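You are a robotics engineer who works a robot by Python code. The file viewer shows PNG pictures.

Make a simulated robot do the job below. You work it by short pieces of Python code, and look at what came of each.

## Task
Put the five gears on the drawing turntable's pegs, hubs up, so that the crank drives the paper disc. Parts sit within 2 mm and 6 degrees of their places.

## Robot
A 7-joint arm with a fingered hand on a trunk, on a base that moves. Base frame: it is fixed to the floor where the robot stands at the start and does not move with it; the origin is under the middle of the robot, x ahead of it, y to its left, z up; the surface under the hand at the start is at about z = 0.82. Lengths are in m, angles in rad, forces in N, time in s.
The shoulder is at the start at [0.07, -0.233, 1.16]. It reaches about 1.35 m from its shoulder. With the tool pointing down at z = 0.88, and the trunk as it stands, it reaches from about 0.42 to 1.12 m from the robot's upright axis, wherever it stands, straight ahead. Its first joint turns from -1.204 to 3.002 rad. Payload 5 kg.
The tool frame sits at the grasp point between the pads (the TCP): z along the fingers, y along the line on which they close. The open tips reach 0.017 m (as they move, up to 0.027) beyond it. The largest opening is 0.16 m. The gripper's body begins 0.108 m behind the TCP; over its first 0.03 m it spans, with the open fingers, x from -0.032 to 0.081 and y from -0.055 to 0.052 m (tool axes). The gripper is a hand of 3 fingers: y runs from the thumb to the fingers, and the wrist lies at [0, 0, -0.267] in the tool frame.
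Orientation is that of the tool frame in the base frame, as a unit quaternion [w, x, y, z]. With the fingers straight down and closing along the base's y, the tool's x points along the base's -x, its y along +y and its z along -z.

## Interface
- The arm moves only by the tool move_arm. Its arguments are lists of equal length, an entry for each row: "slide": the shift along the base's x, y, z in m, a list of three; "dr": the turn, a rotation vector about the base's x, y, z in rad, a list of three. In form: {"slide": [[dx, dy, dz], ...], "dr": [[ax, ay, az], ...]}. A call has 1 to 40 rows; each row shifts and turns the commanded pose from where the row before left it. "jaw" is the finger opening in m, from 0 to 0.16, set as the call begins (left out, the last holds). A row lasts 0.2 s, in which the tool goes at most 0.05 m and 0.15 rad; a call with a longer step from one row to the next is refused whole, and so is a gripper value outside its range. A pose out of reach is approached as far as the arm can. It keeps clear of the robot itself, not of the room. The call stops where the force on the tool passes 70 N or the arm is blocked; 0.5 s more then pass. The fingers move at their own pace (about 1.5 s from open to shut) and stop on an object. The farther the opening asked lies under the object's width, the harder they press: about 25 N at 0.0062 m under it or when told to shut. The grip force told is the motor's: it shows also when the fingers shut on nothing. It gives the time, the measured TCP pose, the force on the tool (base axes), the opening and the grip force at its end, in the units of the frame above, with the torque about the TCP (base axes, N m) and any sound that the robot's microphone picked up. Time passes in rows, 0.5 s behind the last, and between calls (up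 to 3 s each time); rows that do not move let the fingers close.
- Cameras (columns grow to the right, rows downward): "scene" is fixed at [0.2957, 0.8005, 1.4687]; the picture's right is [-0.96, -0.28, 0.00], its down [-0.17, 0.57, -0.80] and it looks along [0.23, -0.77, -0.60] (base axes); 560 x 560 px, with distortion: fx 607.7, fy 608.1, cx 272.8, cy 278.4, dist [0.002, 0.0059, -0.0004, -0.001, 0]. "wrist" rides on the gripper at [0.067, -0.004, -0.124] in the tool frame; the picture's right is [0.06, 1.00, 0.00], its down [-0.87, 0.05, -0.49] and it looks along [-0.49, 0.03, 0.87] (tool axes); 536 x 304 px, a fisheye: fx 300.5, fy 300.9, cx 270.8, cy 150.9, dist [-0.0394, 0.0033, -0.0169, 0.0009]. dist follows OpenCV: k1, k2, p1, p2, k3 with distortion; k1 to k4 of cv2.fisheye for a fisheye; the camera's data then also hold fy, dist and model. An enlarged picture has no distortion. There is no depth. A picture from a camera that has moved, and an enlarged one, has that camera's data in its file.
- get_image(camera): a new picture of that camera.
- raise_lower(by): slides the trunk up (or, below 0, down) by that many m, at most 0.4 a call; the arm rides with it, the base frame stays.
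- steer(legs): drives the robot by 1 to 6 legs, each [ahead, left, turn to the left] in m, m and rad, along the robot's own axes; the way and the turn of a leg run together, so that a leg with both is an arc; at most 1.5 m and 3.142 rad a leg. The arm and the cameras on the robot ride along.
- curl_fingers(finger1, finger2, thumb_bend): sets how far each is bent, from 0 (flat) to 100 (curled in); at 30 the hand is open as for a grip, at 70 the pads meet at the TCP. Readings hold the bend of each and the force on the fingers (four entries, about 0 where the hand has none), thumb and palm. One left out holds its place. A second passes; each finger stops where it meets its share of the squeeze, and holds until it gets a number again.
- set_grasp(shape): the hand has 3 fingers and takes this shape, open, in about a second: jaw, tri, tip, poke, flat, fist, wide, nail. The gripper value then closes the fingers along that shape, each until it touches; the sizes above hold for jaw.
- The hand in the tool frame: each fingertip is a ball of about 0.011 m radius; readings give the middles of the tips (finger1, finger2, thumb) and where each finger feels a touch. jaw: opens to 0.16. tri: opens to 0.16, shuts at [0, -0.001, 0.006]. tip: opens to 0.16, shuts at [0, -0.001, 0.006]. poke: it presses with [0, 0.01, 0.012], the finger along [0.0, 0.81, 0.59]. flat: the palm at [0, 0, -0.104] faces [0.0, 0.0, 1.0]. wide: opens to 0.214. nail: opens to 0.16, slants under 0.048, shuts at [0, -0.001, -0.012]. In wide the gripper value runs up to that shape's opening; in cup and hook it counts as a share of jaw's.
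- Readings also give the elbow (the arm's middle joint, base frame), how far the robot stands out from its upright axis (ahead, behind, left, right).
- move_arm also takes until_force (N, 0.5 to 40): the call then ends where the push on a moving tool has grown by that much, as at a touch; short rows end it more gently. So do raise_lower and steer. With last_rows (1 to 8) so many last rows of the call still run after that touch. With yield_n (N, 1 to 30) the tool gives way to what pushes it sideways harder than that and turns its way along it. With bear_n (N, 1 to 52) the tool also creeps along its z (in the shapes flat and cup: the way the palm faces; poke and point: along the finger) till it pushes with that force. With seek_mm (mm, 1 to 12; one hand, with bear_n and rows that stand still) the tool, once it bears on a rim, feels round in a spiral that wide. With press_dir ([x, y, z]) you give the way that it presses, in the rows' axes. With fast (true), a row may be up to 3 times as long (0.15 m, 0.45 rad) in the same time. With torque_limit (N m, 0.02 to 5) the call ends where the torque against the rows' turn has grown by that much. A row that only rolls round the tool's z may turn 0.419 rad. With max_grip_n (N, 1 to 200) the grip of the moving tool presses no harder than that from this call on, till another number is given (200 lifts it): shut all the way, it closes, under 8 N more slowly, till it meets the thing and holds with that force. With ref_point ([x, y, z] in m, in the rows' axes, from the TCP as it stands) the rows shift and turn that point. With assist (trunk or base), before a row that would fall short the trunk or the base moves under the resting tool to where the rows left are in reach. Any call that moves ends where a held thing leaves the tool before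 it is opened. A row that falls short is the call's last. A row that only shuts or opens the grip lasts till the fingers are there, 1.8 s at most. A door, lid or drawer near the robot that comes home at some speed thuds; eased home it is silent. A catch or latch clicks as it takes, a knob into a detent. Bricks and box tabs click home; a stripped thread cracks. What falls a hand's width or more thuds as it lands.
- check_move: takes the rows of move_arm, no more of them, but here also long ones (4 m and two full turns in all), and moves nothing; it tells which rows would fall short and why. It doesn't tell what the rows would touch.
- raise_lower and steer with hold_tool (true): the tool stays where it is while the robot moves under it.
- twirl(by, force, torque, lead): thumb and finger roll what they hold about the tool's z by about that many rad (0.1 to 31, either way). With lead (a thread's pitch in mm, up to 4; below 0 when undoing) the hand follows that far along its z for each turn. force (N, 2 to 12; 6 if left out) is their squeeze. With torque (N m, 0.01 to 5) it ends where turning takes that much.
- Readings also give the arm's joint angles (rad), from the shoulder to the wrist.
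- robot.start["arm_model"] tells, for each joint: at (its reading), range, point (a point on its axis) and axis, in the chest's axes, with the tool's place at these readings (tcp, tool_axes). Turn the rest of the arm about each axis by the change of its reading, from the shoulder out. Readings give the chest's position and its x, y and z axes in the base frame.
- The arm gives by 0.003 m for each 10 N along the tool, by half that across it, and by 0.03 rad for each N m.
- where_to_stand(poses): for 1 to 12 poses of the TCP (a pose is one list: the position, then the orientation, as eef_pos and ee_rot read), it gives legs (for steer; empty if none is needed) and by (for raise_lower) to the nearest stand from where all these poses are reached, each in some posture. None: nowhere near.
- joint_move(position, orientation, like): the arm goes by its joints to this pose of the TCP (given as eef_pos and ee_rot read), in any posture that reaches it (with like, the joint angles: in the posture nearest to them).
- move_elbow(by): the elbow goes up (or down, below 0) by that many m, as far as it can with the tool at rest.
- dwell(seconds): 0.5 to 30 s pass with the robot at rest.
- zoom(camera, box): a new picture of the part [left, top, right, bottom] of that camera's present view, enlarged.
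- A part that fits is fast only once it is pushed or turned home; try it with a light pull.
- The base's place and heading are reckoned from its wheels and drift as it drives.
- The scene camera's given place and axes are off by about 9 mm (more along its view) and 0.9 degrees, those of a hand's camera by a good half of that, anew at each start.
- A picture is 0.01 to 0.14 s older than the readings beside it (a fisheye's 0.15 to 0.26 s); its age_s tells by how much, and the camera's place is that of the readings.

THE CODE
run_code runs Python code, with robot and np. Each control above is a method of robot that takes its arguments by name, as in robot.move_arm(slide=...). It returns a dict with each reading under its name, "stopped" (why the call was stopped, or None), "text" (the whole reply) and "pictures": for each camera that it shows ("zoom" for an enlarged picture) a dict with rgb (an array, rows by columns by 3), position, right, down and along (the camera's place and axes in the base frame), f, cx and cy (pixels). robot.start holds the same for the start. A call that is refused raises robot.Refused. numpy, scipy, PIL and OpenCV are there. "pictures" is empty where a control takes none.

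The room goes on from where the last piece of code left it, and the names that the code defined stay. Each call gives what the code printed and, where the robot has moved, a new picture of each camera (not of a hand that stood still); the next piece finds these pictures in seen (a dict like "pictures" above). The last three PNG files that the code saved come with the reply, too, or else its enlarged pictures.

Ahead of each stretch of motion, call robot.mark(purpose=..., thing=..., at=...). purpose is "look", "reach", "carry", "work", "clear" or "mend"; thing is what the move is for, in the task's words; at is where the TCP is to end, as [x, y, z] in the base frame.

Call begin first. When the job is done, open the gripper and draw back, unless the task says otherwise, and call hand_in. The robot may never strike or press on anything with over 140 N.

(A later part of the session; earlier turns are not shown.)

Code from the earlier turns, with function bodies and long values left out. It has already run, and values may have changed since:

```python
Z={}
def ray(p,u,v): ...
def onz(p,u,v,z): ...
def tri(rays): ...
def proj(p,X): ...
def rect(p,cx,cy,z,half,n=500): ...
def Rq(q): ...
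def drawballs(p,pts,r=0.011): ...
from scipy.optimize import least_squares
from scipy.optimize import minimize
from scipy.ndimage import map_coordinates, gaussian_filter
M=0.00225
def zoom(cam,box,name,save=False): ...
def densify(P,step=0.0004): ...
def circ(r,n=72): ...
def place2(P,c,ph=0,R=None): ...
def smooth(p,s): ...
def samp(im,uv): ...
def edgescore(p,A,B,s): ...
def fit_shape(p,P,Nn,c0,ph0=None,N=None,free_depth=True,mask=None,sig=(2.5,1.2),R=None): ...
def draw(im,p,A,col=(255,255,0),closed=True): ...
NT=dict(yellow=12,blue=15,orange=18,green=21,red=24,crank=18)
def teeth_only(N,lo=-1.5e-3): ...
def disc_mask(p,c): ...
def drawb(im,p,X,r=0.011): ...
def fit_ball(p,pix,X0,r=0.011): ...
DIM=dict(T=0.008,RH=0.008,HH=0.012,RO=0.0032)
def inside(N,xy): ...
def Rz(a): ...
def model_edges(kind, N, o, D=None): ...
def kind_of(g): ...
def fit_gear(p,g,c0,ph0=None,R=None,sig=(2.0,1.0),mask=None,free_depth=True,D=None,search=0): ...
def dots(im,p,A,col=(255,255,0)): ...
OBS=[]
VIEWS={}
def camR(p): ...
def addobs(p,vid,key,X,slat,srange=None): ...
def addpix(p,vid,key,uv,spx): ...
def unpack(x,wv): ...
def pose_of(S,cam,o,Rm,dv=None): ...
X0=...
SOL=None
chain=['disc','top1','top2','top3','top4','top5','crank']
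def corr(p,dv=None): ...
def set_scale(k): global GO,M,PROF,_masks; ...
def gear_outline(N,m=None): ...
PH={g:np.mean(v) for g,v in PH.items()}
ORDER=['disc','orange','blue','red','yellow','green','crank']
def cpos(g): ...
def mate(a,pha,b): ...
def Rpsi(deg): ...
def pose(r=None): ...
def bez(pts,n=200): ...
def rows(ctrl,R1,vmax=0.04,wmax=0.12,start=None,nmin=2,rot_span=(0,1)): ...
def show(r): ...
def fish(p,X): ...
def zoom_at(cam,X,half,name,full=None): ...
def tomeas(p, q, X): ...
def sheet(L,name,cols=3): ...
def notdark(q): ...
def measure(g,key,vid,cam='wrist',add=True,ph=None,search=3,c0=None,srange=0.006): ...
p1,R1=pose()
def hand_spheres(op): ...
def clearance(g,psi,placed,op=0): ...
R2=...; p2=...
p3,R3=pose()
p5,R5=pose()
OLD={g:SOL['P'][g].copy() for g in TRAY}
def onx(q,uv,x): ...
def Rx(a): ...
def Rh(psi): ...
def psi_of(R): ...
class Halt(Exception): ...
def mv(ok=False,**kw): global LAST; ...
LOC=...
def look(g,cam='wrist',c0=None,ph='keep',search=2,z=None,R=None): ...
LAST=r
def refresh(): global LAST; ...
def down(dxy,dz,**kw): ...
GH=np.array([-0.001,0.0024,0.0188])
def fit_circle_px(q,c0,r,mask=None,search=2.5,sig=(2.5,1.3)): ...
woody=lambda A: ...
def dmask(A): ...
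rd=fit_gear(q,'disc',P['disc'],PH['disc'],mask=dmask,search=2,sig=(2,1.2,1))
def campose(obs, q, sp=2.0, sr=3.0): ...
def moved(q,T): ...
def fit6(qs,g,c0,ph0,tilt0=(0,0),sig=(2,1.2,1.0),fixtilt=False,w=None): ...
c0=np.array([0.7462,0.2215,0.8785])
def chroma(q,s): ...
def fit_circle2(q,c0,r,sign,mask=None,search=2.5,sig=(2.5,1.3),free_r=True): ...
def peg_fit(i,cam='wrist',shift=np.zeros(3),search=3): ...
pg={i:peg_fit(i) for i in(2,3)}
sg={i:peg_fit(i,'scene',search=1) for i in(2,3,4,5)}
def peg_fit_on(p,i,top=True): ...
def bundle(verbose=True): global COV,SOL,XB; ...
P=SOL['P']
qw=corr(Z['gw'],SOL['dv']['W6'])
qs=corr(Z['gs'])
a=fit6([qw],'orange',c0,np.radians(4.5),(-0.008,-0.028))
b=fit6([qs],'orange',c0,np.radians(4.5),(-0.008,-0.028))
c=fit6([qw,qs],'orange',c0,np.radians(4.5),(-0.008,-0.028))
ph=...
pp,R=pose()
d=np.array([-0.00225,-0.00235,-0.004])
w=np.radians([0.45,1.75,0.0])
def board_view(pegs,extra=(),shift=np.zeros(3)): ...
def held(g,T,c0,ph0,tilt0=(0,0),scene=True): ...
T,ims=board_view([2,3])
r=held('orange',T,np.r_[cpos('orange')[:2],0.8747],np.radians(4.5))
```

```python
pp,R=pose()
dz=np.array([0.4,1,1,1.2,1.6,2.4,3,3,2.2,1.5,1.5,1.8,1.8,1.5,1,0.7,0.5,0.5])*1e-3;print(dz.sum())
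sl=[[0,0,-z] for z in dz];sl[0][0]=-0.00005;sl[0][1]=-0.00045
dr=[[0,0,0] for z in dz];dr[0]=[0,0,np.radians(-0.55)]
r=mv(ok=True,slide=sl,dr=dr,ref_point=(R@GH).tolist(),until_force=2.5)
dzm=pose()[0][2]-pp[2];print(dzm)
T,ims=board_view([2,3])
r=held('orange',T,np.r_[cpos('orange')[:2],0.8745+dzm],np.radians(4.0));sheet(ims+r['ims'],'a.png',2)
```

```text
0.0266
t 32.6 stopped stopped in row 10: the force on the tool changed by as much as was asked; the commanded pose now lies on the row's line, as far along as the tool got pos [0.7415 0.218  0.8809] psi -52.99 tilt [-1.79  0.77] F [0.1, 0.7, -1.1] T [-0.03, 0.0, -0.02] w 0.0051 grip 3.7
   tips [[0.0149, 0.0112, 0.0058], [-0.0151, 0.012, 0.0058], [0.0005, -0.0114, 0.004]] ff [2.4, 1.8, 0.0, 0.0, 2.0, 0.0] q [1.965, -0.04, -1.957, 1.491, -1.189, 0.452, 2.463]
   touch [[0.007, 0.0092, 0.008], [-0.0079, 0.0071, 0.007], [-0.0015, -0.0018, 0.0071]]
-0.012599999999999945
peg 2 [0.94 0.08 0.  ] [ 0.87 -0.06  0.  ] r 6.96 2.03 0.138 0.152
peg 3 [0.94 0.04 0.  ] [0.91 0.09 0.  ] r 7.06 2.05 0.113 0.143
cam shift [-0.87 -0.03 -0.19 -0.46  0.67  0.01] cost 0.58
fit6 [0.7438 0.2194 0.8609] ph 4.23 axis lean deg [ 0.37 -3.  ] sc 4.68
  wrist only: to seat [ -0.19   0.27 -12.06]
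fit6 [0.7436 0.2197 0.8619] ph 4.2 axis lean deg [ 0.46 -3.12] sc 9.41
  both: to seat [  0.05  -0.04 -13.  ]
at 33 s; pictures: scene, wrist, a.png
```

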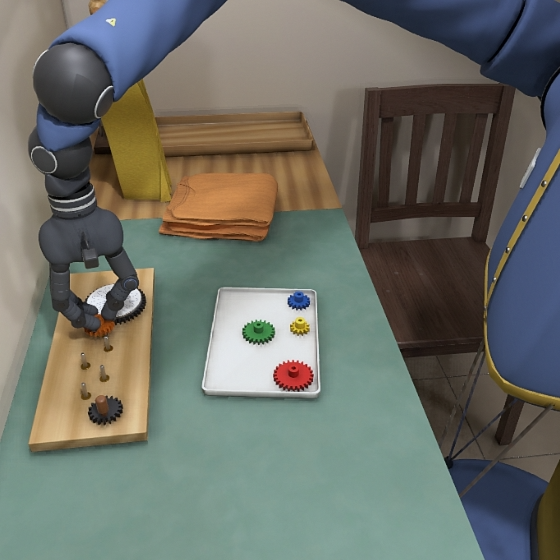

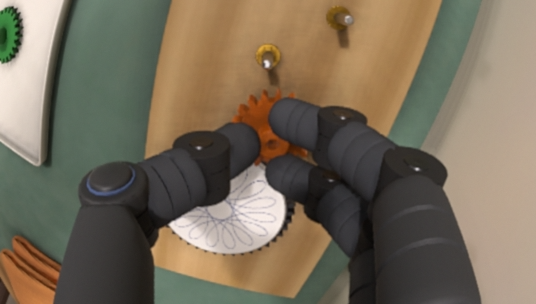

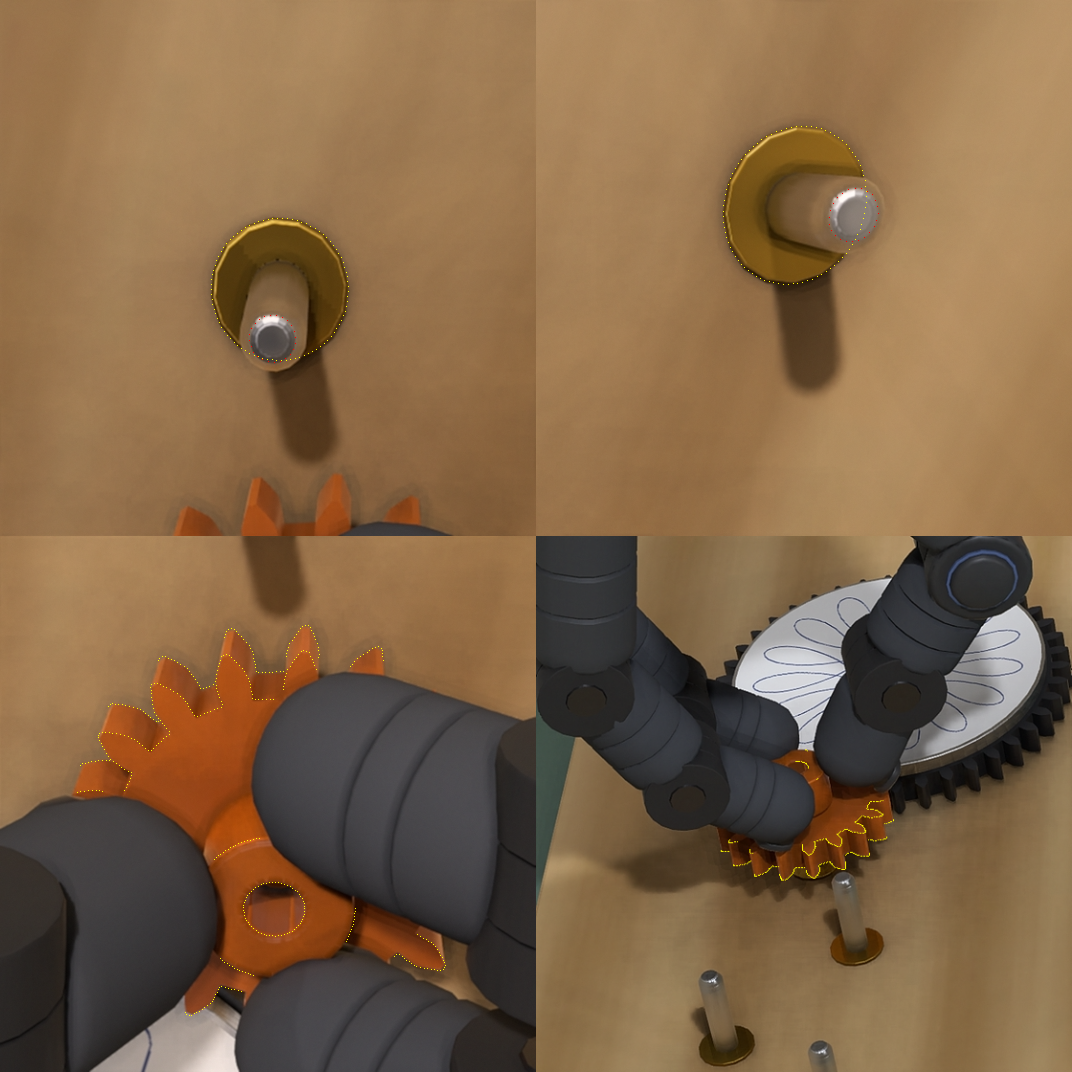

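```python
pp,R=pose()
dz=np.array([0,0.6,1,1.2,1.2,1.2,1.4,1.5,1.5,1.3,1,0.7,0.5,0.4])*1e-3;print(dz.sum())
sl=[[0,0,-z] for z in dz];sl[0][0]=-0.0001;sl[0][1]=0.00065
r=mv(ok=True,slide=sl,dr=[[0,0,0]]*len(sl),until_force=3)
dzm=pose()[0][2]-pp[2];print(dzm)
T,ims=board_view([2,3])
r=held('orange',T,np.r_[cpos('orange')[:2],0.8614+dzm],np.radians(4.0));sheet(ims+r['ims'],'a.png',2)
```

```text
0.0135
t 35.7 stopped None pos [0.7421 0.2195 0.8685] psi -52.99 tilt [-1.79  0.77] F [-0.6, 1.5, 1.6] T [-0.01, 0.02, 0.01] w 0.005 grip 3.5
   tips [[0.0149, 0.0112, 0.0058], [-0.0151, 0.012, 0.0058], [0.0005, -0.0114, 0.004]] ff [2.8, 1.9, 0.0, 0.1, 2.2, 0.0] q [1.95, -0.04, -1.962, 1.491, -1.182, 0.435, 2.464]
   touch [[0.0073, 0.0093, 0.0069], [-0.0072, 0.0074, 0.0067], [-0.0011, -0.0025, 0.0065]]
-0.012399999999999967
peg 2 [0.42 0.2  0.  ] [0.39 0.07 0.  ] r 6.9 2.02 0.138 0.151
peg 3 [ 0.34 -0.17  0.  ] [ 0.32 -0.15  0.  ] r 7.0 2.03 0.113 0.139
cam shift [-0.48  0.04  0.88 -0.44  0.04  0.4 ] cost 0.68
fit6 [0.7438 0.2197 0.8493] ph 3.37 axis lean deg [ 0.   -1.69] sc 4.48
  wrist only: to seat [-0.17 -0.03 -0.41]
fit6 [0.7438 0.2197 0.8493] ph 3.34 axis lean deg [ 0.14 -1.47] sc 8.71
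  both: to seat [-0.13 -0.04 -0.47]
at 36 s; pictures: scene, wrist, a.png
```

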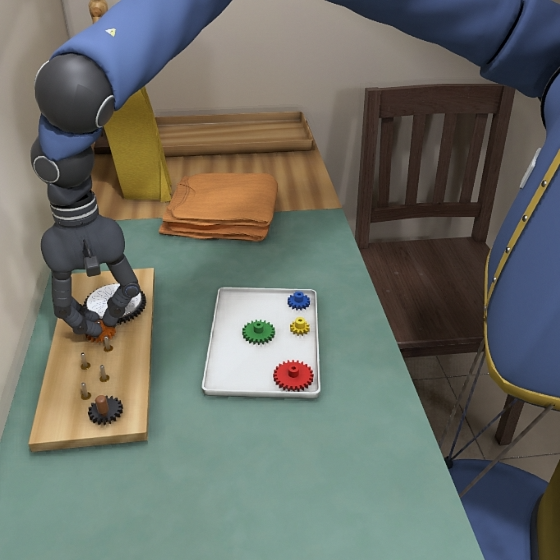

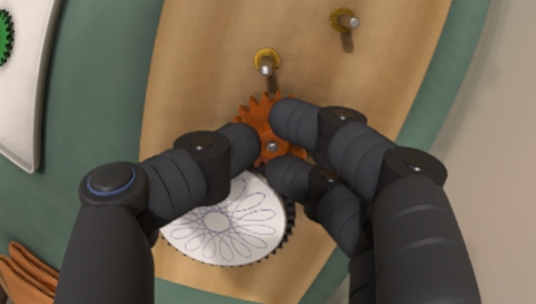

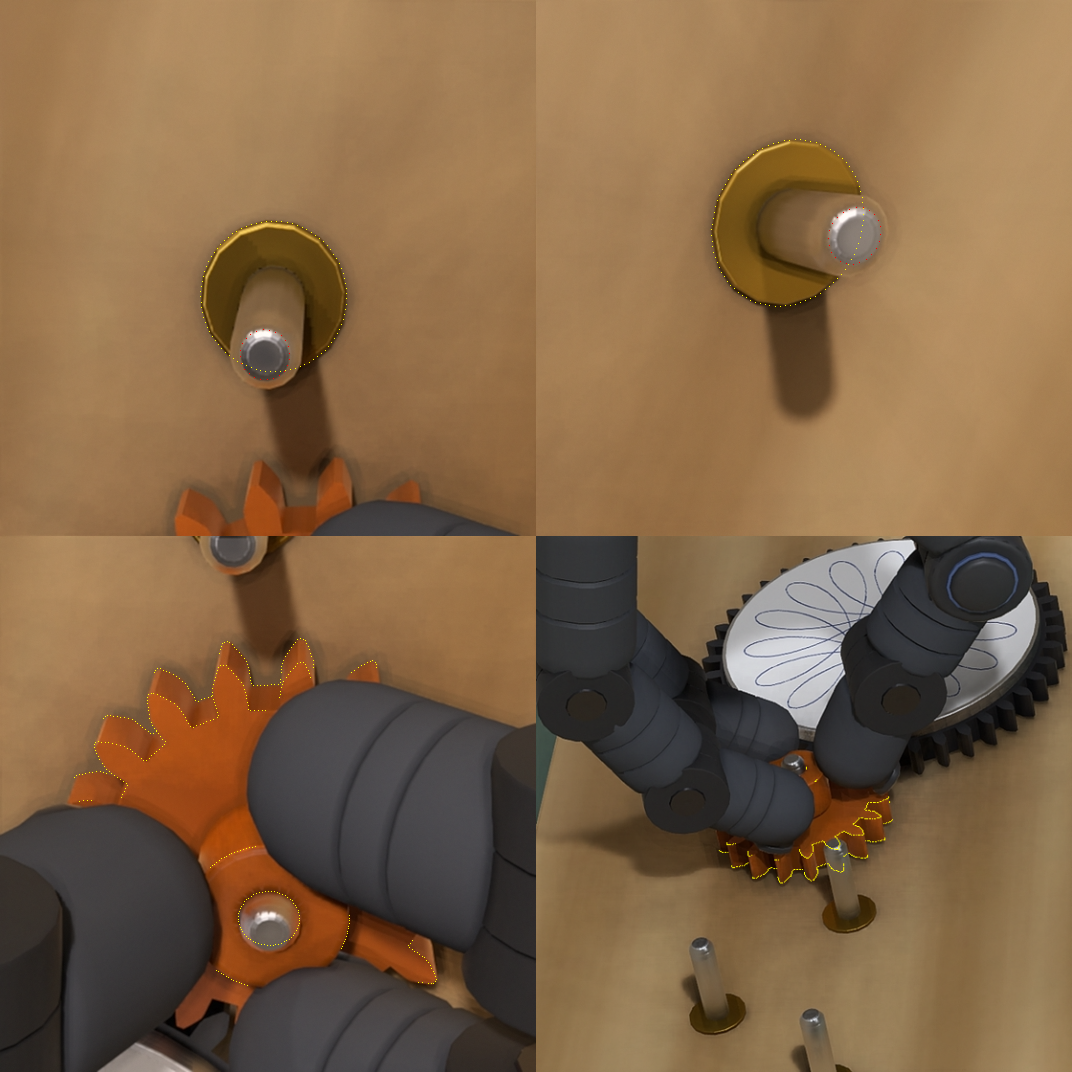

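```python
he_t=np.array([0.0668,-0.0041,-0.1246]);_a=np.array([-0.4900,0.0305,0.8712]);_r=np.array([0.0618,0.998,-0.0005]);_a/=np.linalg.norm(_a);_r-=_a*(_r@_a);_r/=np.linalg.norm(_r)
he_R=np.stack([_r,np.cross(_a,_r),_a],1)
def intool(q,X,vec=False):
    t,Rm=pose_of(SOL,'wrist',he_t,he_R)
    return Rm@camR(q).T@np.asarray(X) if vec else t+Rm@camR(q).T@(np.asarray(X)-q['position'])
qw=moved(corr(Z['gw']),T);print('held orange',intool(qw,r['c'])*1e3,intool(qw,r['R'][:,2],True))
q=corr(Z['W3_orange']);rr=fit_gear(q,'orange',OLD['orange'],np.radians(17.2),mask=notdark(q),search=2,sig=(3,1.5,1));print('at first touch',intool(q,rr['c'])*1e3)
PHON={'orange':np.radians(3.35)}
ph=PH['crank'];WANT={}
for a_,b_ in zip(ORDER[::-1],ORDER[::-1][1:-1]): ph=mate(a_,ph,b_);WANT[b_]=ph
print({k:np.degrees(v).round(2) for k,v in WANT.items()})
rr=look('red','scene');LOC['red']=rr['cz'];PH['red']=rr['ph']
pp,R=pose()
robot.mark(purpose='clear',thing='orange gear',at=(pp+[0,0,0.04]).tolist())
r=mv(slide=[[0,0,0]],dr=[[0,0,0]],jaw=0.017)
```

```text
held orange [-0.5617  4.4549 19.4441] [ 0.0066 -0.0312 -0.9995]
at first touch [-0.458   3.3518 19.3334]
{'green': np.float64(11.32), 'yellow': np.float64(13.75), 'red': np.float64(14.91), 'blue': np.float64(6.19), 'orange': np.float64(3.4)}
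red scene free [0.4374 0.2085 0.8309] on z [0.4374 0.2084 0.8308] d [-0.13 -0.37  0.  ] ph 0.7 sc 8.03 1440
t 37.0 stopped None pos [0.7415 0.2172 0.8694] psi -52.99 tilt [-1.85  0.66] F [1.3, -0.6, 0.4] T [-0.01, -0.01, -0.02] w 0.018 grip 0.0
   tips [[0.0153, 0.0181, 0.0059], [-0.0144, 0.0178, 0.0064], [0.0008, -0.0201, 0.004]] ff [0.0, 0.0, 0.0, 0.1, 0.1, 0.1] q [1.95, -0.042, -1.962, 1.489, -1.183, 0.436, 2.463]
at 37 s; pictures: scene, wrist, 138_zoom.png
```

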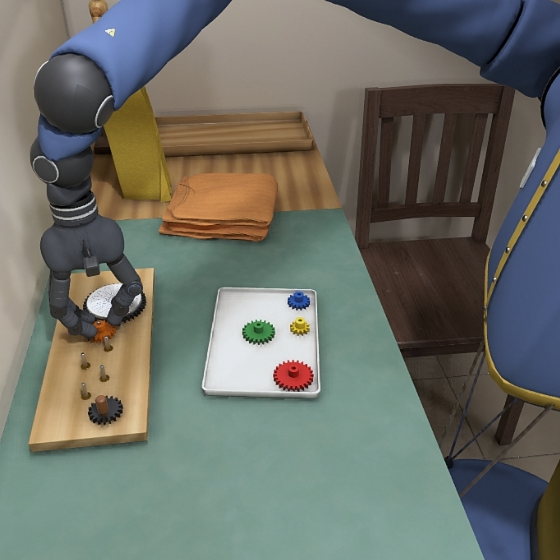

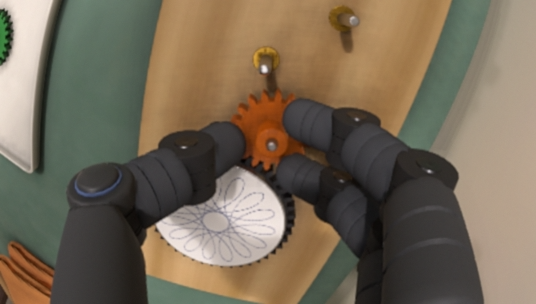

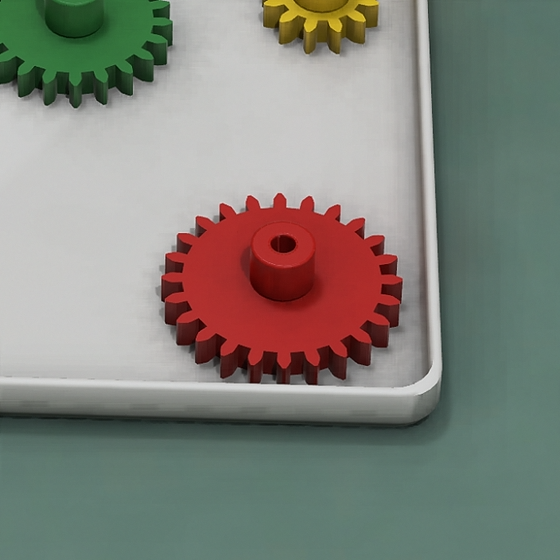

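```python
TILT=1.2;GT=np.array([-0.0005,0.0038,0.0197])
def arc(p,q,up0=0.045,up1=0.045):
    zt=max(p[2]+up0,q[2]+up1)
    return [np.r_[p[:2],zt-0.01],np.r_[p[:2],zt+0.01],np.r_[q[:2],zt+0.01],np.r_[q[:2],zt-0.01],q]
def trace(rw):
    p,_=pose();Q=p+np.cumsum(rw['slide'],0);print(np.c_[np.linalg.norm(Q[:,:2]-p[:2],axis=1),np.linalg.norm(Q[:,:2]-Q[-1,:2],axis=1),Q[:,2]].round(4).T)
Rg=Rh(-42);tg=LOC['red']-Rg@GT;hov=tg+[0,0,0.015]
rw=rows(arc(pose()[0],hov,0.06,0.05),Rg,vmax=0.032,rot_span=(0.15,0.9));trace(rw)
print(robot.check_move(**rw)['text'])
robot.mark(purpose='reach',thing='red gear',at=tg.tolist())
r=mv(**rw)
def aim(g):
    r=look(g);q=r['q'];p,R=pose();v=intool(q,r['c']);nd=R@(v-GT);print('tool',v*1e3,'needed',nd*1e3);r['nd']=nd;return r
r=aim('red');LOC['orange']=cpos('orange');PH['orange']=PHON['orange'];ro=look('orange','scene');PHON['orange']=ro['ph']
LOC['disc']=cpos('disc');rd=look('disc','scene')
sheet([r['im'],ro['im'],rd['im']],'a.png')
```

```text
[[0.     0.0014 0.0102 0.0288 0.0527 0.0799 0.1092 0.1397 0.1706 0.201  0.2303 0.2574 0.2811 0.2989 0.3064 0.3075 0.3075]
 [0.3075 0.3061 0.2974 0.2788 0.2548 0.2276 0.1983 0.1678 0.137  0.1065 0.0773 0.0502 0.0264 0.0087 0.0011 0.     0.    ]
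 [0.8752 0.8876 0.9025 0.9134 0.9202 0.9247 0.9273 0.9285 0.9284 0.9269 0.9239 0.919  0.9114 0.8992 0.8836 0.8712 0.8654]]
every row is in reach
fingertips at the last pose, as now bent (base frame): [[0.435, 0.23, 0.859], [0.457, 0.209, 0.859], [0.42, 0.191, 0.86]]
t 40.7 stopped None pos [0.4348 0.2058 0.8647] psi -42.09 tilt [1.05 0.82] F [-0.4, -0.2, -0.4] T [0.02, -0.02, -0.01] w 0.018 grip 0.0
   tips [[0.0153, 0.0181, 0.0059], [-0.0145, 0.0182, 0.0062], [0.0008, -0.0201, 0.004]] ff [0.0, 0.0, 0.0, 0.0, 0.1, 0.0] q [1.988, -0.058, -1.761, 2.159, -1.166, 0.206, 2.958]
Traceback (most recent call last):
  File "code49", line 14, in aim
    r=look(g);q=r['q'];p,R=pose();v=intool(q,r['c']);nd=R@(v-GT);print('tool',v*1e3,'needed',nd*1e3);r['nd']=nd;return r
  File "code32", line 4, in look
    p=zoom_at(cam,c0,NT[g]*M/2+0.014,'tmp');q=corr(p)
  File "code19", line 12, in zoom_at
    return zoom(cam,[int(round(b)) for b in box],name)
  File "code9", line 6, in zoom
    r=robot.zoom(camera=cam,box=box); p=r['pictures']['zoom']; p['cam']=cam; Z[name]=p
Refused: -14 is not a number from 0 to 304
at 41 s; pictures: scene, wrist
```

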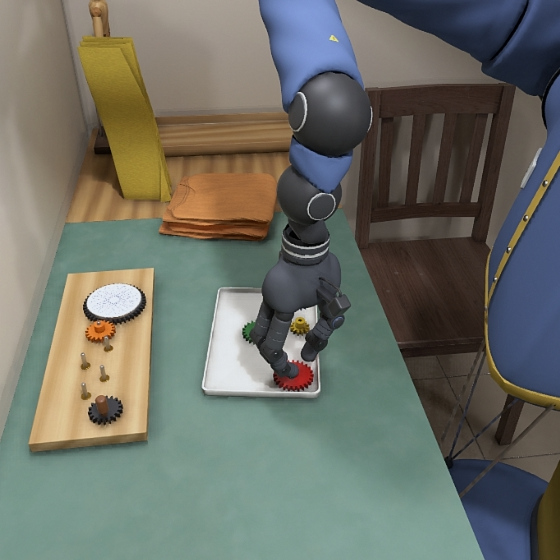

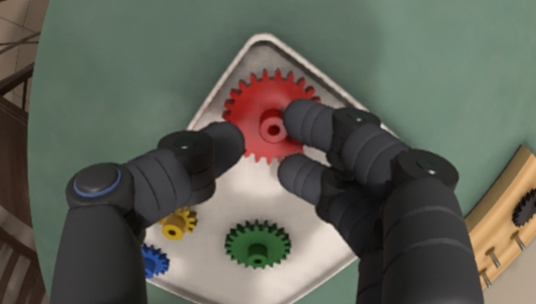

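```python
_za=zoom_at
NOW={}
def zoom_at(cam,X,half,name,full=None):
    if cam=='wrist':
        if NOW.get('t')!=LAST['time']: NOW.update(t=LAST['time'],p=robot.get_image(camera='wrist')['pictures']['wrist'])
        full=NOW['p']
    return _za(cam,X,half,name,full)
r=aim('red');RA=r;LOC['orange']=cpos('orange');PH['orange']=PHON['orange'];ro=look('orange','scene');PHON['orange']=ro['ph']
LOC['disc']=cpos('disc');rd=look('disc','scene')
sheet([r['im'],ro['im'],rd['im']],'a.png')
```

```text
red wrist free [0.437  0.21   0.8303] on z [0.4368 0.2101 0.8308] d [-0.57  1.69  0.  ] ph 0.83 sc 5.85 931
tool [ 0.5407  4.5968 34.7636] needed [  0.0386   1.5051 -15.0454]
orange scene free [0.7443 0.2188 0.8481] on z [0.7438 0.2196 0.8489] d [ 0.14 -0.1   0.  ] ph 1.98 sc 7.07 971
disc scene free [0.7551 0.1519 0.849 ] on z [0.7552 0.1517 0.8489] d [ 0.1  -0.15  0.  ] ph 8.03 sc 6.29 1050
at 41 s; pictures: a.png
```

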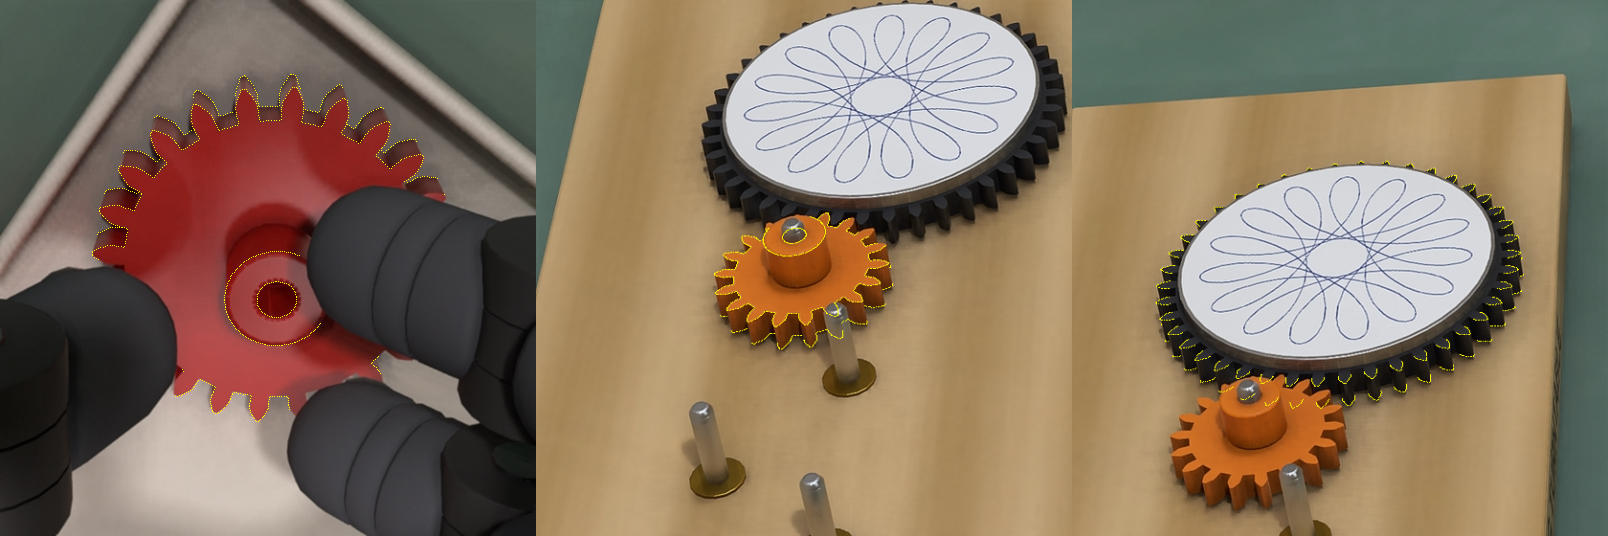

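```python
def descend(nd,**kw):
    w=np.array([1.5,3,3.5,3,2,1.2,0.6,0.3]);return down(nd[:2],w/w.sum()*(-nd[2]),until_force=2.0,**kw)
r=descend(RA['nd'],jaw=0.014)
r=aim('red');RA=r;sheet([r['im']],'a.png')
```

```text
t 42.8 stopped stopped in row 8: the force on the tool changed by as much as was asked; the commanded pose now lies on the row's line, as far along as the tool got pos [0.4325 0.2089 0.8508] psi -42.09 tilt [1.05 0.82] F [0.6, 0.2, 0.6] T [0.0, 0.01, 0.02] w 0.014 grip 0.0
   tips [[0.0147, 0.0168, 0.0063], [-0.0158, 0.0159, 0.0066], [0.0, -0.0191, 0.0055]] ff [0.0, 0.0, 0.1, 0.1, 0.3, 0.1] q [1.97, -0.066, -1.775, 2.155, -1.164, 0.183, 2.96]
   touch [None, None, [0.0062, -0.0213, 0.019]]
red wrist free [0.4367 0.2092 0.8313] on z [0.4369 0.209  0.8308] d [-0.49  0.58  0.  ] ph 0.74 sc 6.31 786
tool [-1.7362  3.846  20.2231] needed [ 0.9577 -0.787  -0.5169]
at 43 s; pictures: scene, wrist, a.png
```

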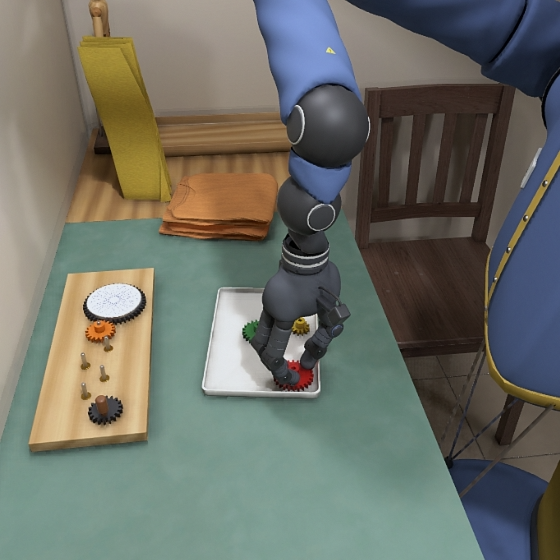

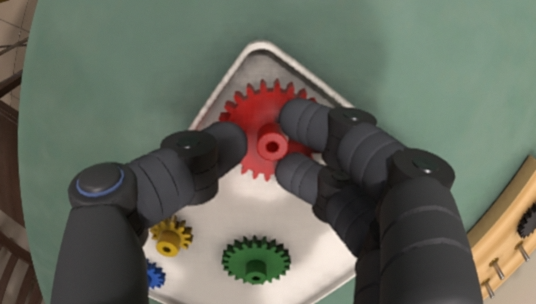

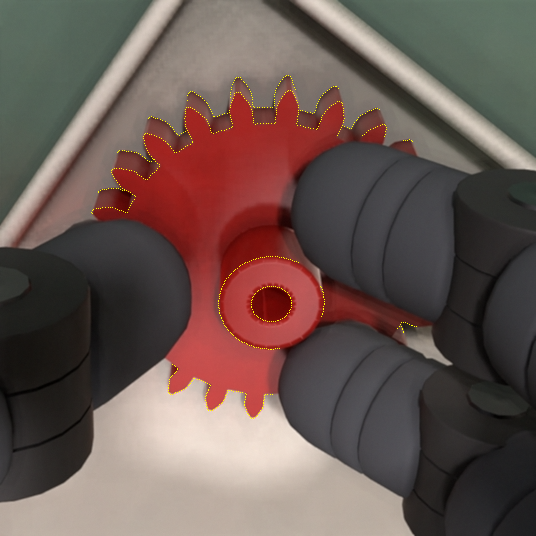

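```python
r=mv(slide=[[0.0009,-0.00075,-0.0001]]+[[0,0,0]]*3,dr=[[0,0,0]]*4,jaw=0.004,max_grip_n=4)
r=aim('red');sheet([r['im']],'a.png')
```

```text
t 44.0 stopped None pos [0.4339 0.2076 0.8518] psi -42.09 tilt [1.05 0.82] F [0.5, 0.5, 1.2] T [-0.01, 0.0, -0.03] w 0.0062 grip 4.4
   tips [[0.015, 0.0121, 0.0049], [-0.015, 0.0113, 0.0056], [-0.0005, -0.0133, 0.0042]] ff [0.7, 1.5, 0.0, 0.1, 1.8, 0.0] q [1.97, -0.066, -1.775, 2.154, -1.164, 0.183, 2.958]
   touch [[0.0054, 0.0083, 0.0079], [-0.0085, 0.0073, 0.008], [-0.0024, -0.0045, 0.0065]]
red wrist free [0.4365 0.2088 0.8305] on z [0.4364 0.2089 0.8308] d [-0.95  0.48  0.  ] ph 0.66 sc 5.82 676
tool [-0.6916  2.8411 20.3476] needed [-0.4885 -0.8306 -0.6687]
at 44 s; pictures: scene, wrist, a.png
```

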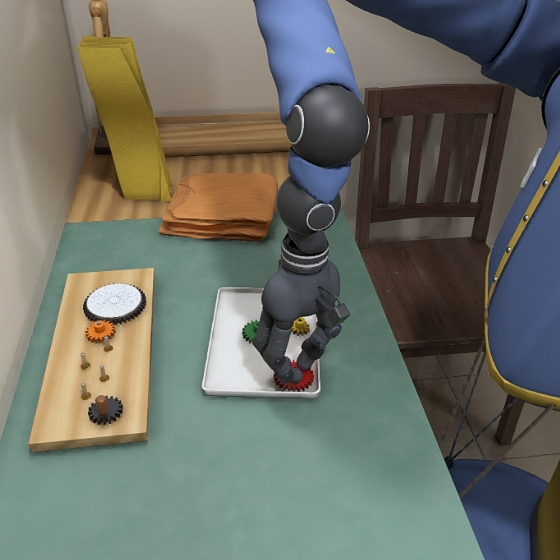

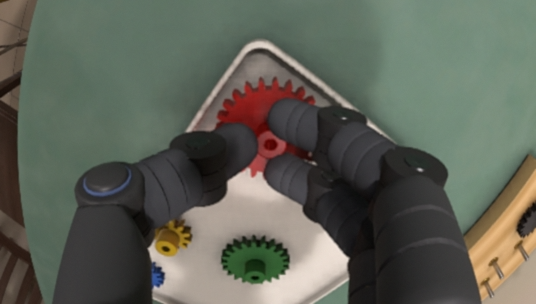

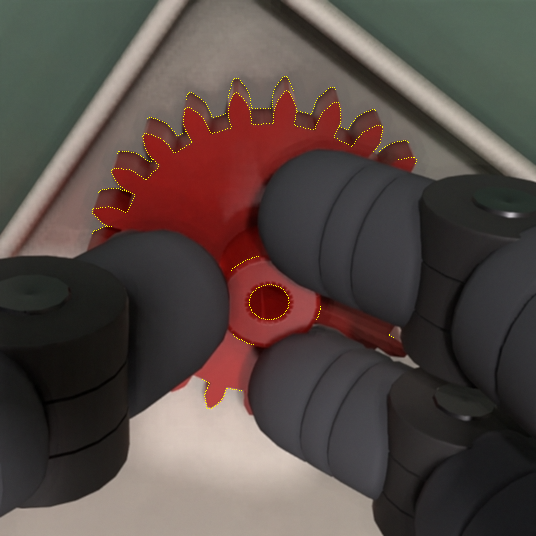

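```python
robot.mark(purpose='carry',thing='red gear',at=(cpos('red')+[0,0,0.02]).tolist())
def lift(g,dz=(1,2,4,5,4,2)):
    r=mv(ok=True,slide=[[0,0,z*1e-3] for z in dz],dr=[[0,0,0]]*len(dz))
    return inhand(g,PH[g])
def inhand(g,ph):
    p,R=pose();c0=p+R@GT;q=corr(zoom_at('wrist',c0,NT[g]*M/2+0.009,'gw'))
    f=fit_gear(q,g,c0,ph,mask=notdark(q),search=2.5,sig=(3,1.5));a=fit6([q],g,f['c'],ph+((f['ph']-ph+np.pi/NT[g])%(2*np.pi/NT[g])-np.pi/NT[g]))
    a['gh']=intool(q,a['c']);a['Rt']=intool(q,a['R'],True);print('in hand',a['gh']*1e3,'axis',np.degrees(a['Rt'][:2,2]).round(2));return a
H=lift('red');sheet(H['ims']+[zoom_at('scene',H['c'],0.03,'tmp')['rgb']],'a.png')
```

```text
t 45.4 stopped stopped in row 5: the held thing left the tool; the commanded pose is now the measured one pos [0.4324 0.2071 0.8601] psi -42.09 tilt [1.05 0.82] F [0.1, 0.4, 0.4] T [-0.05, -0.01, 0.0] w 0.0034 grip 0.1
   tips [[0.0148, 0.0122, 0.0056], [-0.015, 0.0113, 0.0056], [0.0003, -0.015, 0.0047]] ff [0.0, 0.1, 0.0, 0.0, 0.0, 0.0] q [1.979, -0.059, -1.761, 2.157, -1.171, 0.197, 2.958]
fit6 [0.4373 0.21   0.8316] ph -1.27 axis lean deg [ 0.13 -0.55] sc 5.71
in hand [-0.7121  4.5041 29.497 ] axis [-0.73  0.99]
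at 45 s; pictures: scene, wrist, a.png
```

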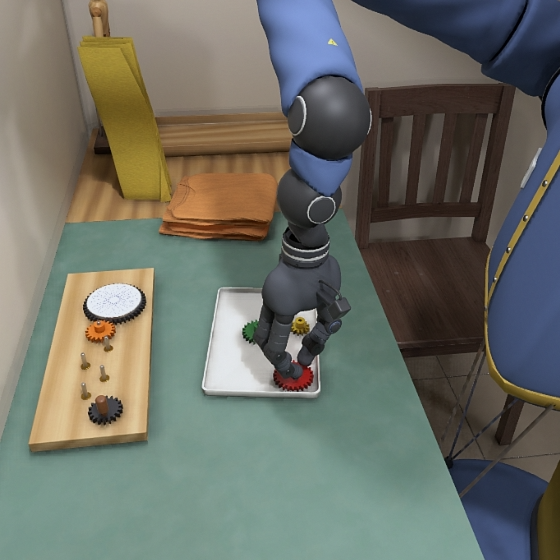

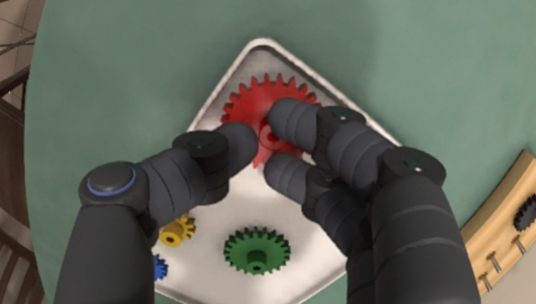

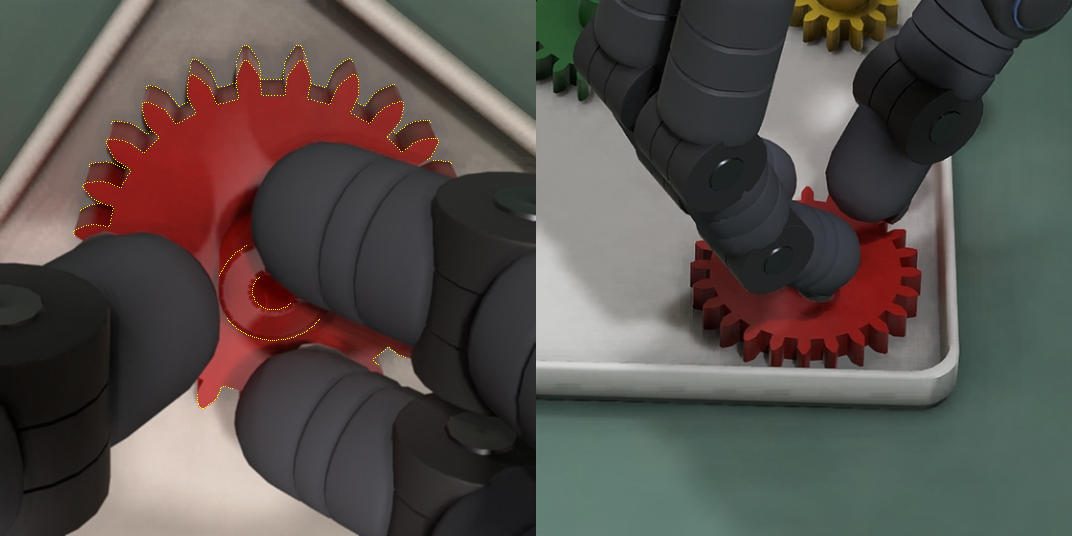

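```python
robot.mark(purpose='mend',thing='red gear',at=(LOC['red']+[-0.003,-0.003,0.019]).tolist())
TILT=0.0;GT=np.array([-0.0005,0.0036,0.0187]);PH['red']=np.radians(13.7)
p,R=pose();r=look('red');v=intool(r['q'],r['c']);print(v*1e3)
Rn=R@Rx(np.radians(1.2));nd=R@v-Rn@GT;print(nd*1e3)
w=np.array([0.3,1.5,2.5,2.5,1.8,1.1,0.7,0.5]);w=w/w.sum();k=np.r_[0.5,0.5,np.zeros(6)]
r=mv(ok=True,slide=[[nd[0]*a,nd[1]*a,nd[2]*b] for a,b in zip(k,w)],dr=[(R[:,0]*np.radians(1.2)*a).tolist() for a in k],jaw=0.012)
r=aim('red');sheet([r['im']],'a.png')
```

```text
red wrist free [0.4373 0.21   0.8315] on z [0.4375 0.2098 0.8308] d [0.15 1.34 0.  ] ph 13.63 sc 5.6 746
[-0.7349  4.4734 29.543 ]
[  1.2206   0.9364 -10.7387]
t 47.2 stopped None pos [0.4348 0.2088 0.8504] psi -42.31 tilt [ 0.43 -0.17] F [-0.1, -0.1, 4.5] T [-0.02, 0.01, 0.0] w 0.012 grip 0.1
   tips [[0.0155, 0.0158, 0.0055], [-0.0151, 0.0169, 0.0069], [0.0002, -0.0185, 0.0048]] ff [0.9, 1.4, 0.0, 0.1, 3.9, 0.1] q [1.965, -0.072, -1.775, 2.138, -1.175, 0.202, 2.946]
   touch [[0.0194, 0.0139, 0.0176], [-0.0108, 0.0139, 0.0191], [-0.0051, -0.0198, 0.0194]]
red wrist free [0.4372 0.2101 0.8306] on z [0.4371 0.2102 0.8308] d [-0.25  1.75  0.  ] ph 13.8 sc 6.11 772
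tool [-0.2447  3.5789 19.5437] needed [-0.1967  0.1538 -0.8457]
at 47 s; pictures: scene, wrist, a.png
```

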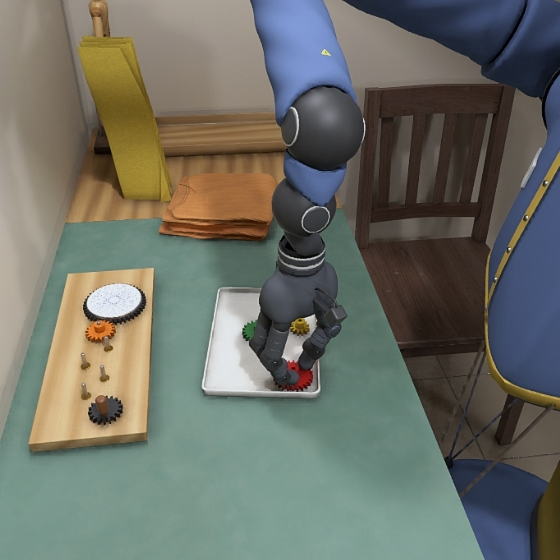

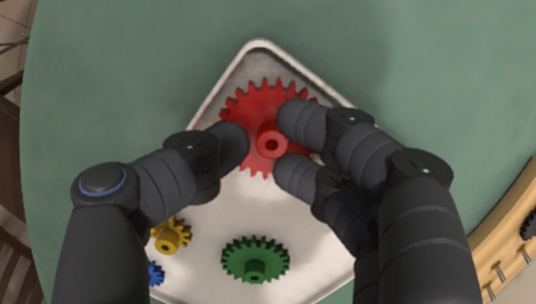

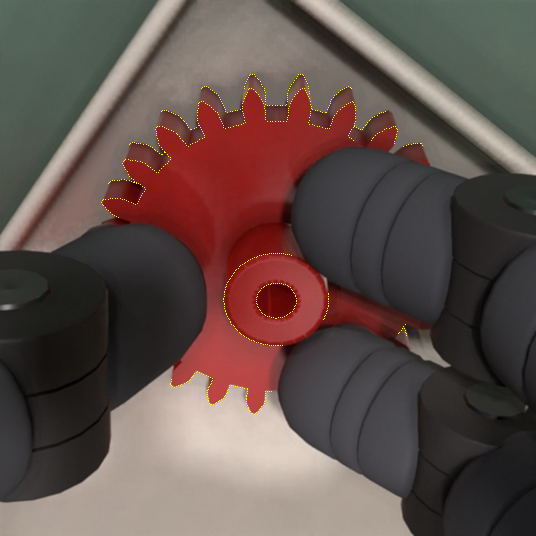

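```python
dz=[0,0.3,0.35,0.25,0,0]
r=mv(ok=True,slide=[[0,0,z*1e-3] for z in dz],dr=[[0,0,0]]*len(dz),jaw=0.0035,max_grip_n=5)
r=aim('red');sheet([r['im']],'a.png')
```

```text
t 49.1 stopped None pos [0.4343 0.2084 0.8501] psi -42.31 tilt [ 0.43 -0.17] F [-0.7, 0.1, -0.4] T [-0.02, -0.01, -0.01] w 0.0087 grip 4.6
   tips [[0.0153, 0.0125, 0.0054], [-0.0151, 0.013, 0.0045], [0.0003, -0.0125, 0.0025]] ff [0.8, 0.9, 0.0, 0.1, 1.4, 0.0] q [1.963, -0.07, -1.775, 2.14, -1.175, 0.201, 2.946]
   touch [[0.0065, 0.0094, 0.0059], [-0.0068, 0.0075, 0.0063], [-0.0016, -0.0031, 0.0066]]
red wrist free [0.4371 0.2096 0.8309] on z [0.4371 0.2096 0.8308] d [-0.24  1.15  0.  ] ph 13.06 sc 6.03 675
tool [-0.5858  3.7177 18.8408] needed [ 0.1437  0.0289 -0.1398]
at 49 s; pictures: scene, wrist, a.png
```

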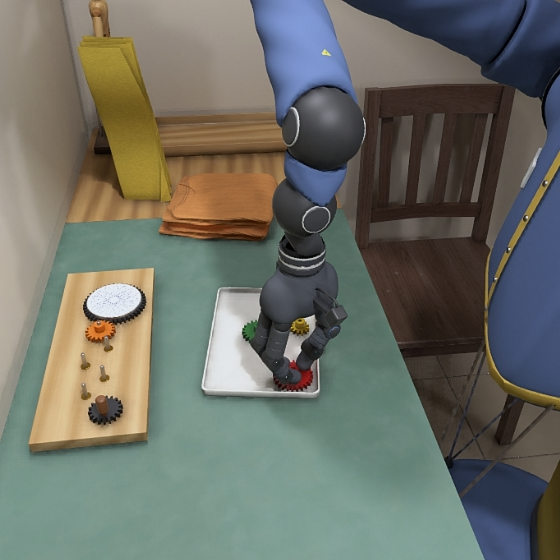

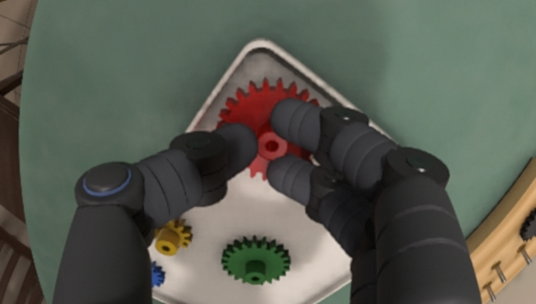

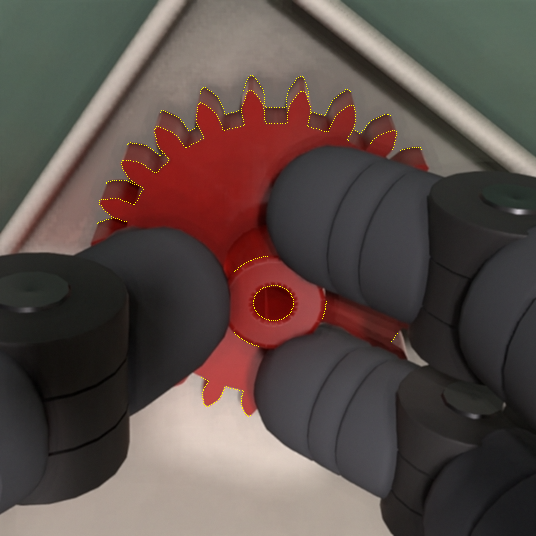

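```python
robot.mark(purpose='carry',thing='red gear',at=(cpos('red')+[0,0,0.02]).tolist())
PH['red']=r['ph']
H=lift('red',(0.5,0.8,1.2,2,3,3,1.5));sheet(H['ims']+[zoom_at('scene',H['c'],0.03,'tmp')['rgb']],'a.png')
```

```text
t 50.9 stopped None pos [0.434  0.2089 0.863 ] psi -42.31 tilt [ 0.43 -0.17] F [0.2, 0.3, -1.0] T [-0.01, -0.01, -0.02] w 0.0061 grip 4.6
   tips [[0.0147, 0.0125, 0.0061], [-0.0152, 0.0115, 0.0057], [-0.0001, -0.0133, 0.0031]] ff [1.2, 2.0, 0.0, 0.0, 2.2, 0.0] q [1.976, -0.065, -1.759, 2.138, -1.182, 0.222, 2.944]
   touch [[0.0058, 0.0094, 0.0067], [-0.0075, 0.0079, 0.0076], [-0.0011, -0.0031, 0.0074]]
fit6 [0.4396 0.2093 0.8421] ph 10.27 axis lean deg [-1.27  2.4 ] sc 5.84
in hand [-1.2861  4.1142 19.8972] axis [2.12 1.09]
at 51 s; pictures: scene, wrist, a.png
```

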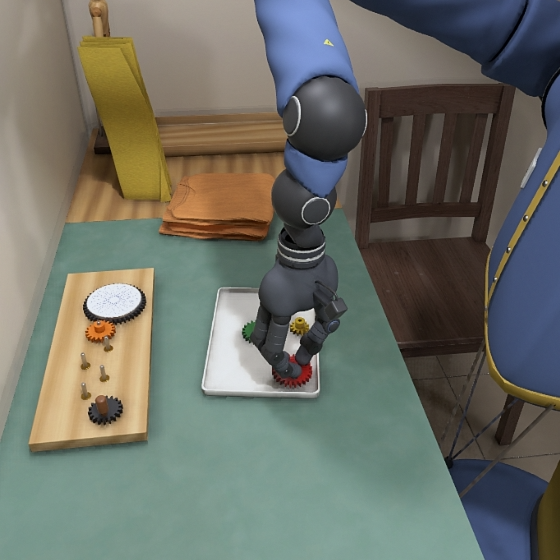

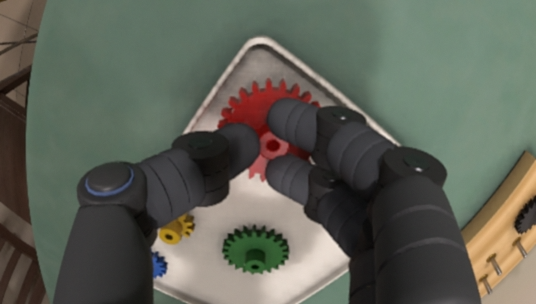

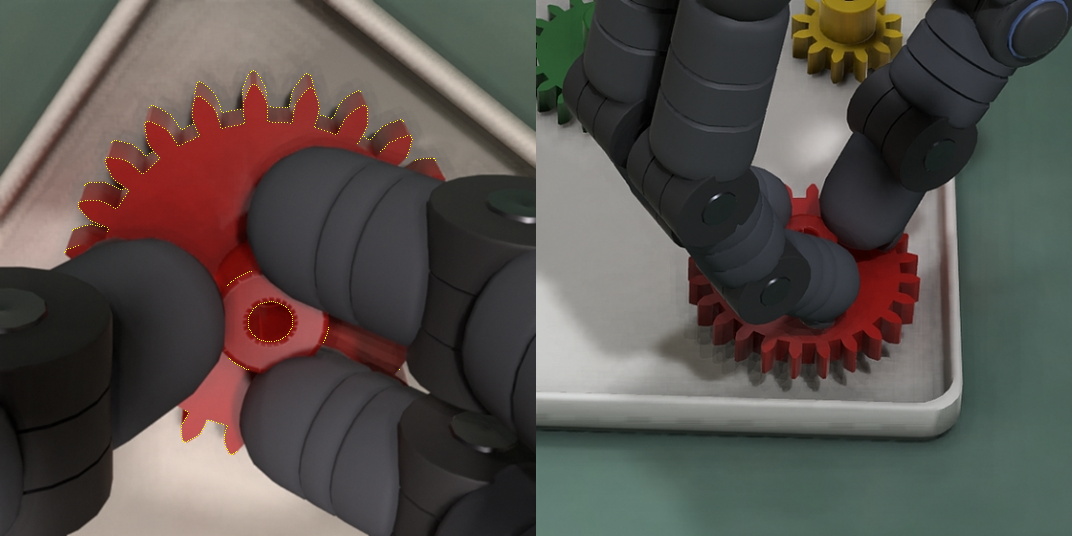

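```python
r=robot.dwell(seconds=1.5);LAST=r;show(r);print(r.get('touch'))
H=inhand('red',H['ph']);sheet(H['ims'],'a.png')
```

```text
t 52.4 stopped None pos [0.4337 0.2088 0.8631] psi -42.31 tilt [ 0.43 -0.17] F [0.2, -0.3, 0.1] T [0.0, 0.01, 0.0] w 0.0061 grip 5.0
   tips [[0.0147, 0.0125, 0.0061], [-0.0152, 0.0115, 0.0057], [-0.0001, -0.0133, 0.0031]] ff [1.0, 2.0, 0.1, 0.1, 2.1, 0.0] q [1.977, -0.065, -1.758, 2.138, -1.182, 0.222, 2.946]
[[0.0062, 0.0091, 0.0072], [-0.0064, 0.0076, 0.0073], [-0.001, -0.0031, 0.007]]
fit6 [0.4393 0.2092 0.8423] ph 10.27 axis lean deg [-1.28  2.4 ] sc 5.86
in hand [-1.2865  4.1148 19.8969] axis [2.12 1.08]
at 52 s; pictures: scene, wrist, a.png
```

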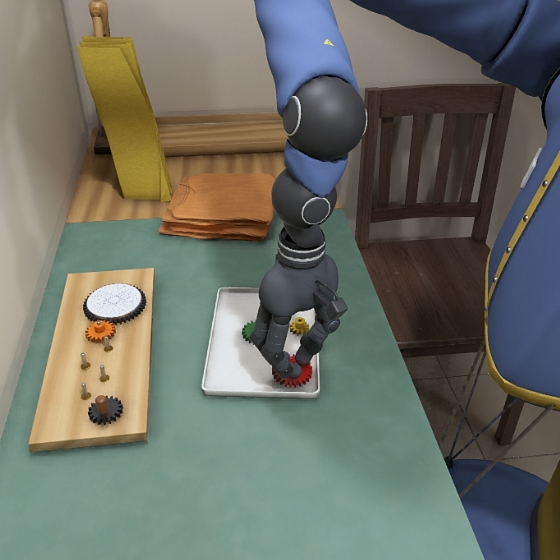

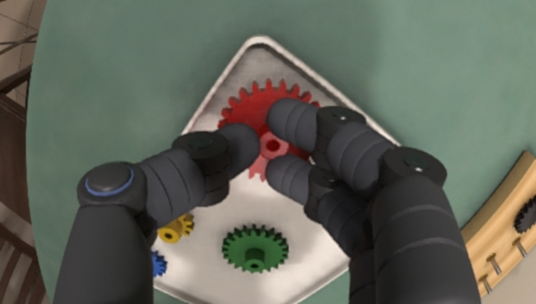

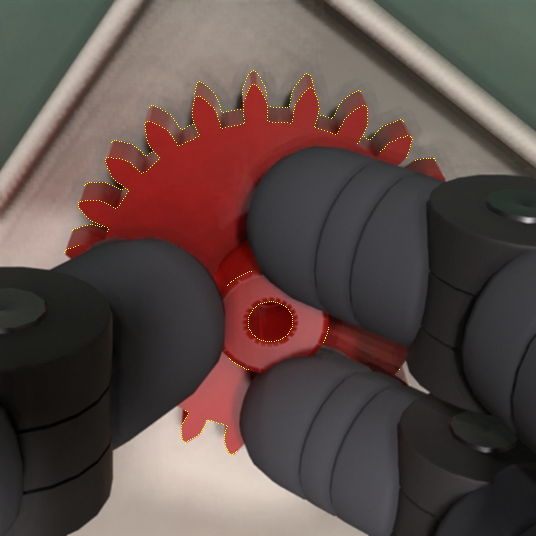

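```python
def place_pose(g,H,ph,psi):
    pit=2*np.pi/NT[g];c=[Rz(ph+k*pit)@H['Rt'].T for k in range(NT[g])]
    Rg=min(c,key=lambda R:abs((psi_of(R)-psi+180)%360-180));print('psi',psi_of(Rg));return cpos(g)-Rg@H['gh'],Rg
tg,Rg=place_pose('red',H,np.radians(14.4),-57);hov=tg+[0,0,0.029]
rw=rows(arc(pose()[0],hov,0.04,0.035),Rg,vmax=0.028,rot_span=(0.15,0.9));trace(rw)
r=mv(**rw)
sheet([zoom('wrist',[150,0,400,250],'tmp')['rgb'],zoom('scene',[45,300,140,395],'tmp')['rgb']],'a.png')
```

```text
psi -53.00772620586813
[[0.     0.0005 0.0044 0.0168 0.0363 0.0597 0.0854 0.1125 0.1402 0.1681 0.1953 0.2213 0.2454 0.267  0.2852 0.2984 0.303  0.3032]
 [0.3032 0.3027 0.2988 0.2865 0.267  0.2436 0.2179 0.1908 0.163  0.1352 0.108  0.082  0.0578 0.0362 0.018  0.0049 0.0002 0.    ]
 [0.8682 0.879  0.8936 0.9077 0.9174 0.9238 0.9281 0.9308 0.9323 0.9327 0.9322 0.9308 0.9283 0.9248 0.9198 0.9123 0.9028 0.8977]]
t 56.5 stopped stopped in row 18: the held thing left the tool; the commanded pose is now the measured one pos [0.7292 0.287  0.8998] psi -52.7 tilt [-0.67  2.25] F [-0.4, -0.4, -0.9] T [0.03, 0.03, 0.01] w 0.0031 grip 0.1
   tips [[0.0147, 0.0125, 0.0061], [-0.0152, 0.0115, 0.0057], [-0.0001, -0.0125, 0.005]] ff [0.0, 0.0, 0.0, 0.1, 0.0, 0.0] q [1.967, -0.129, -1.909, 1.415, -1.199, 0.456, 2.491]
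Traceback (most recent call last):
  File "code58", line 7, in <module>
    r=mv(**rw)
  File "code31", line 13, in mv
    if r['stopped'] and not ok: raise Halt(r['stopped'])
                                ^^^^^^^^^^^^^^^^^^^^^^^^
Halt: stopped in row 18: the held thing left the tool; the commanded pose is now the measured one
at 56 s; pictures: scene, wrist
```

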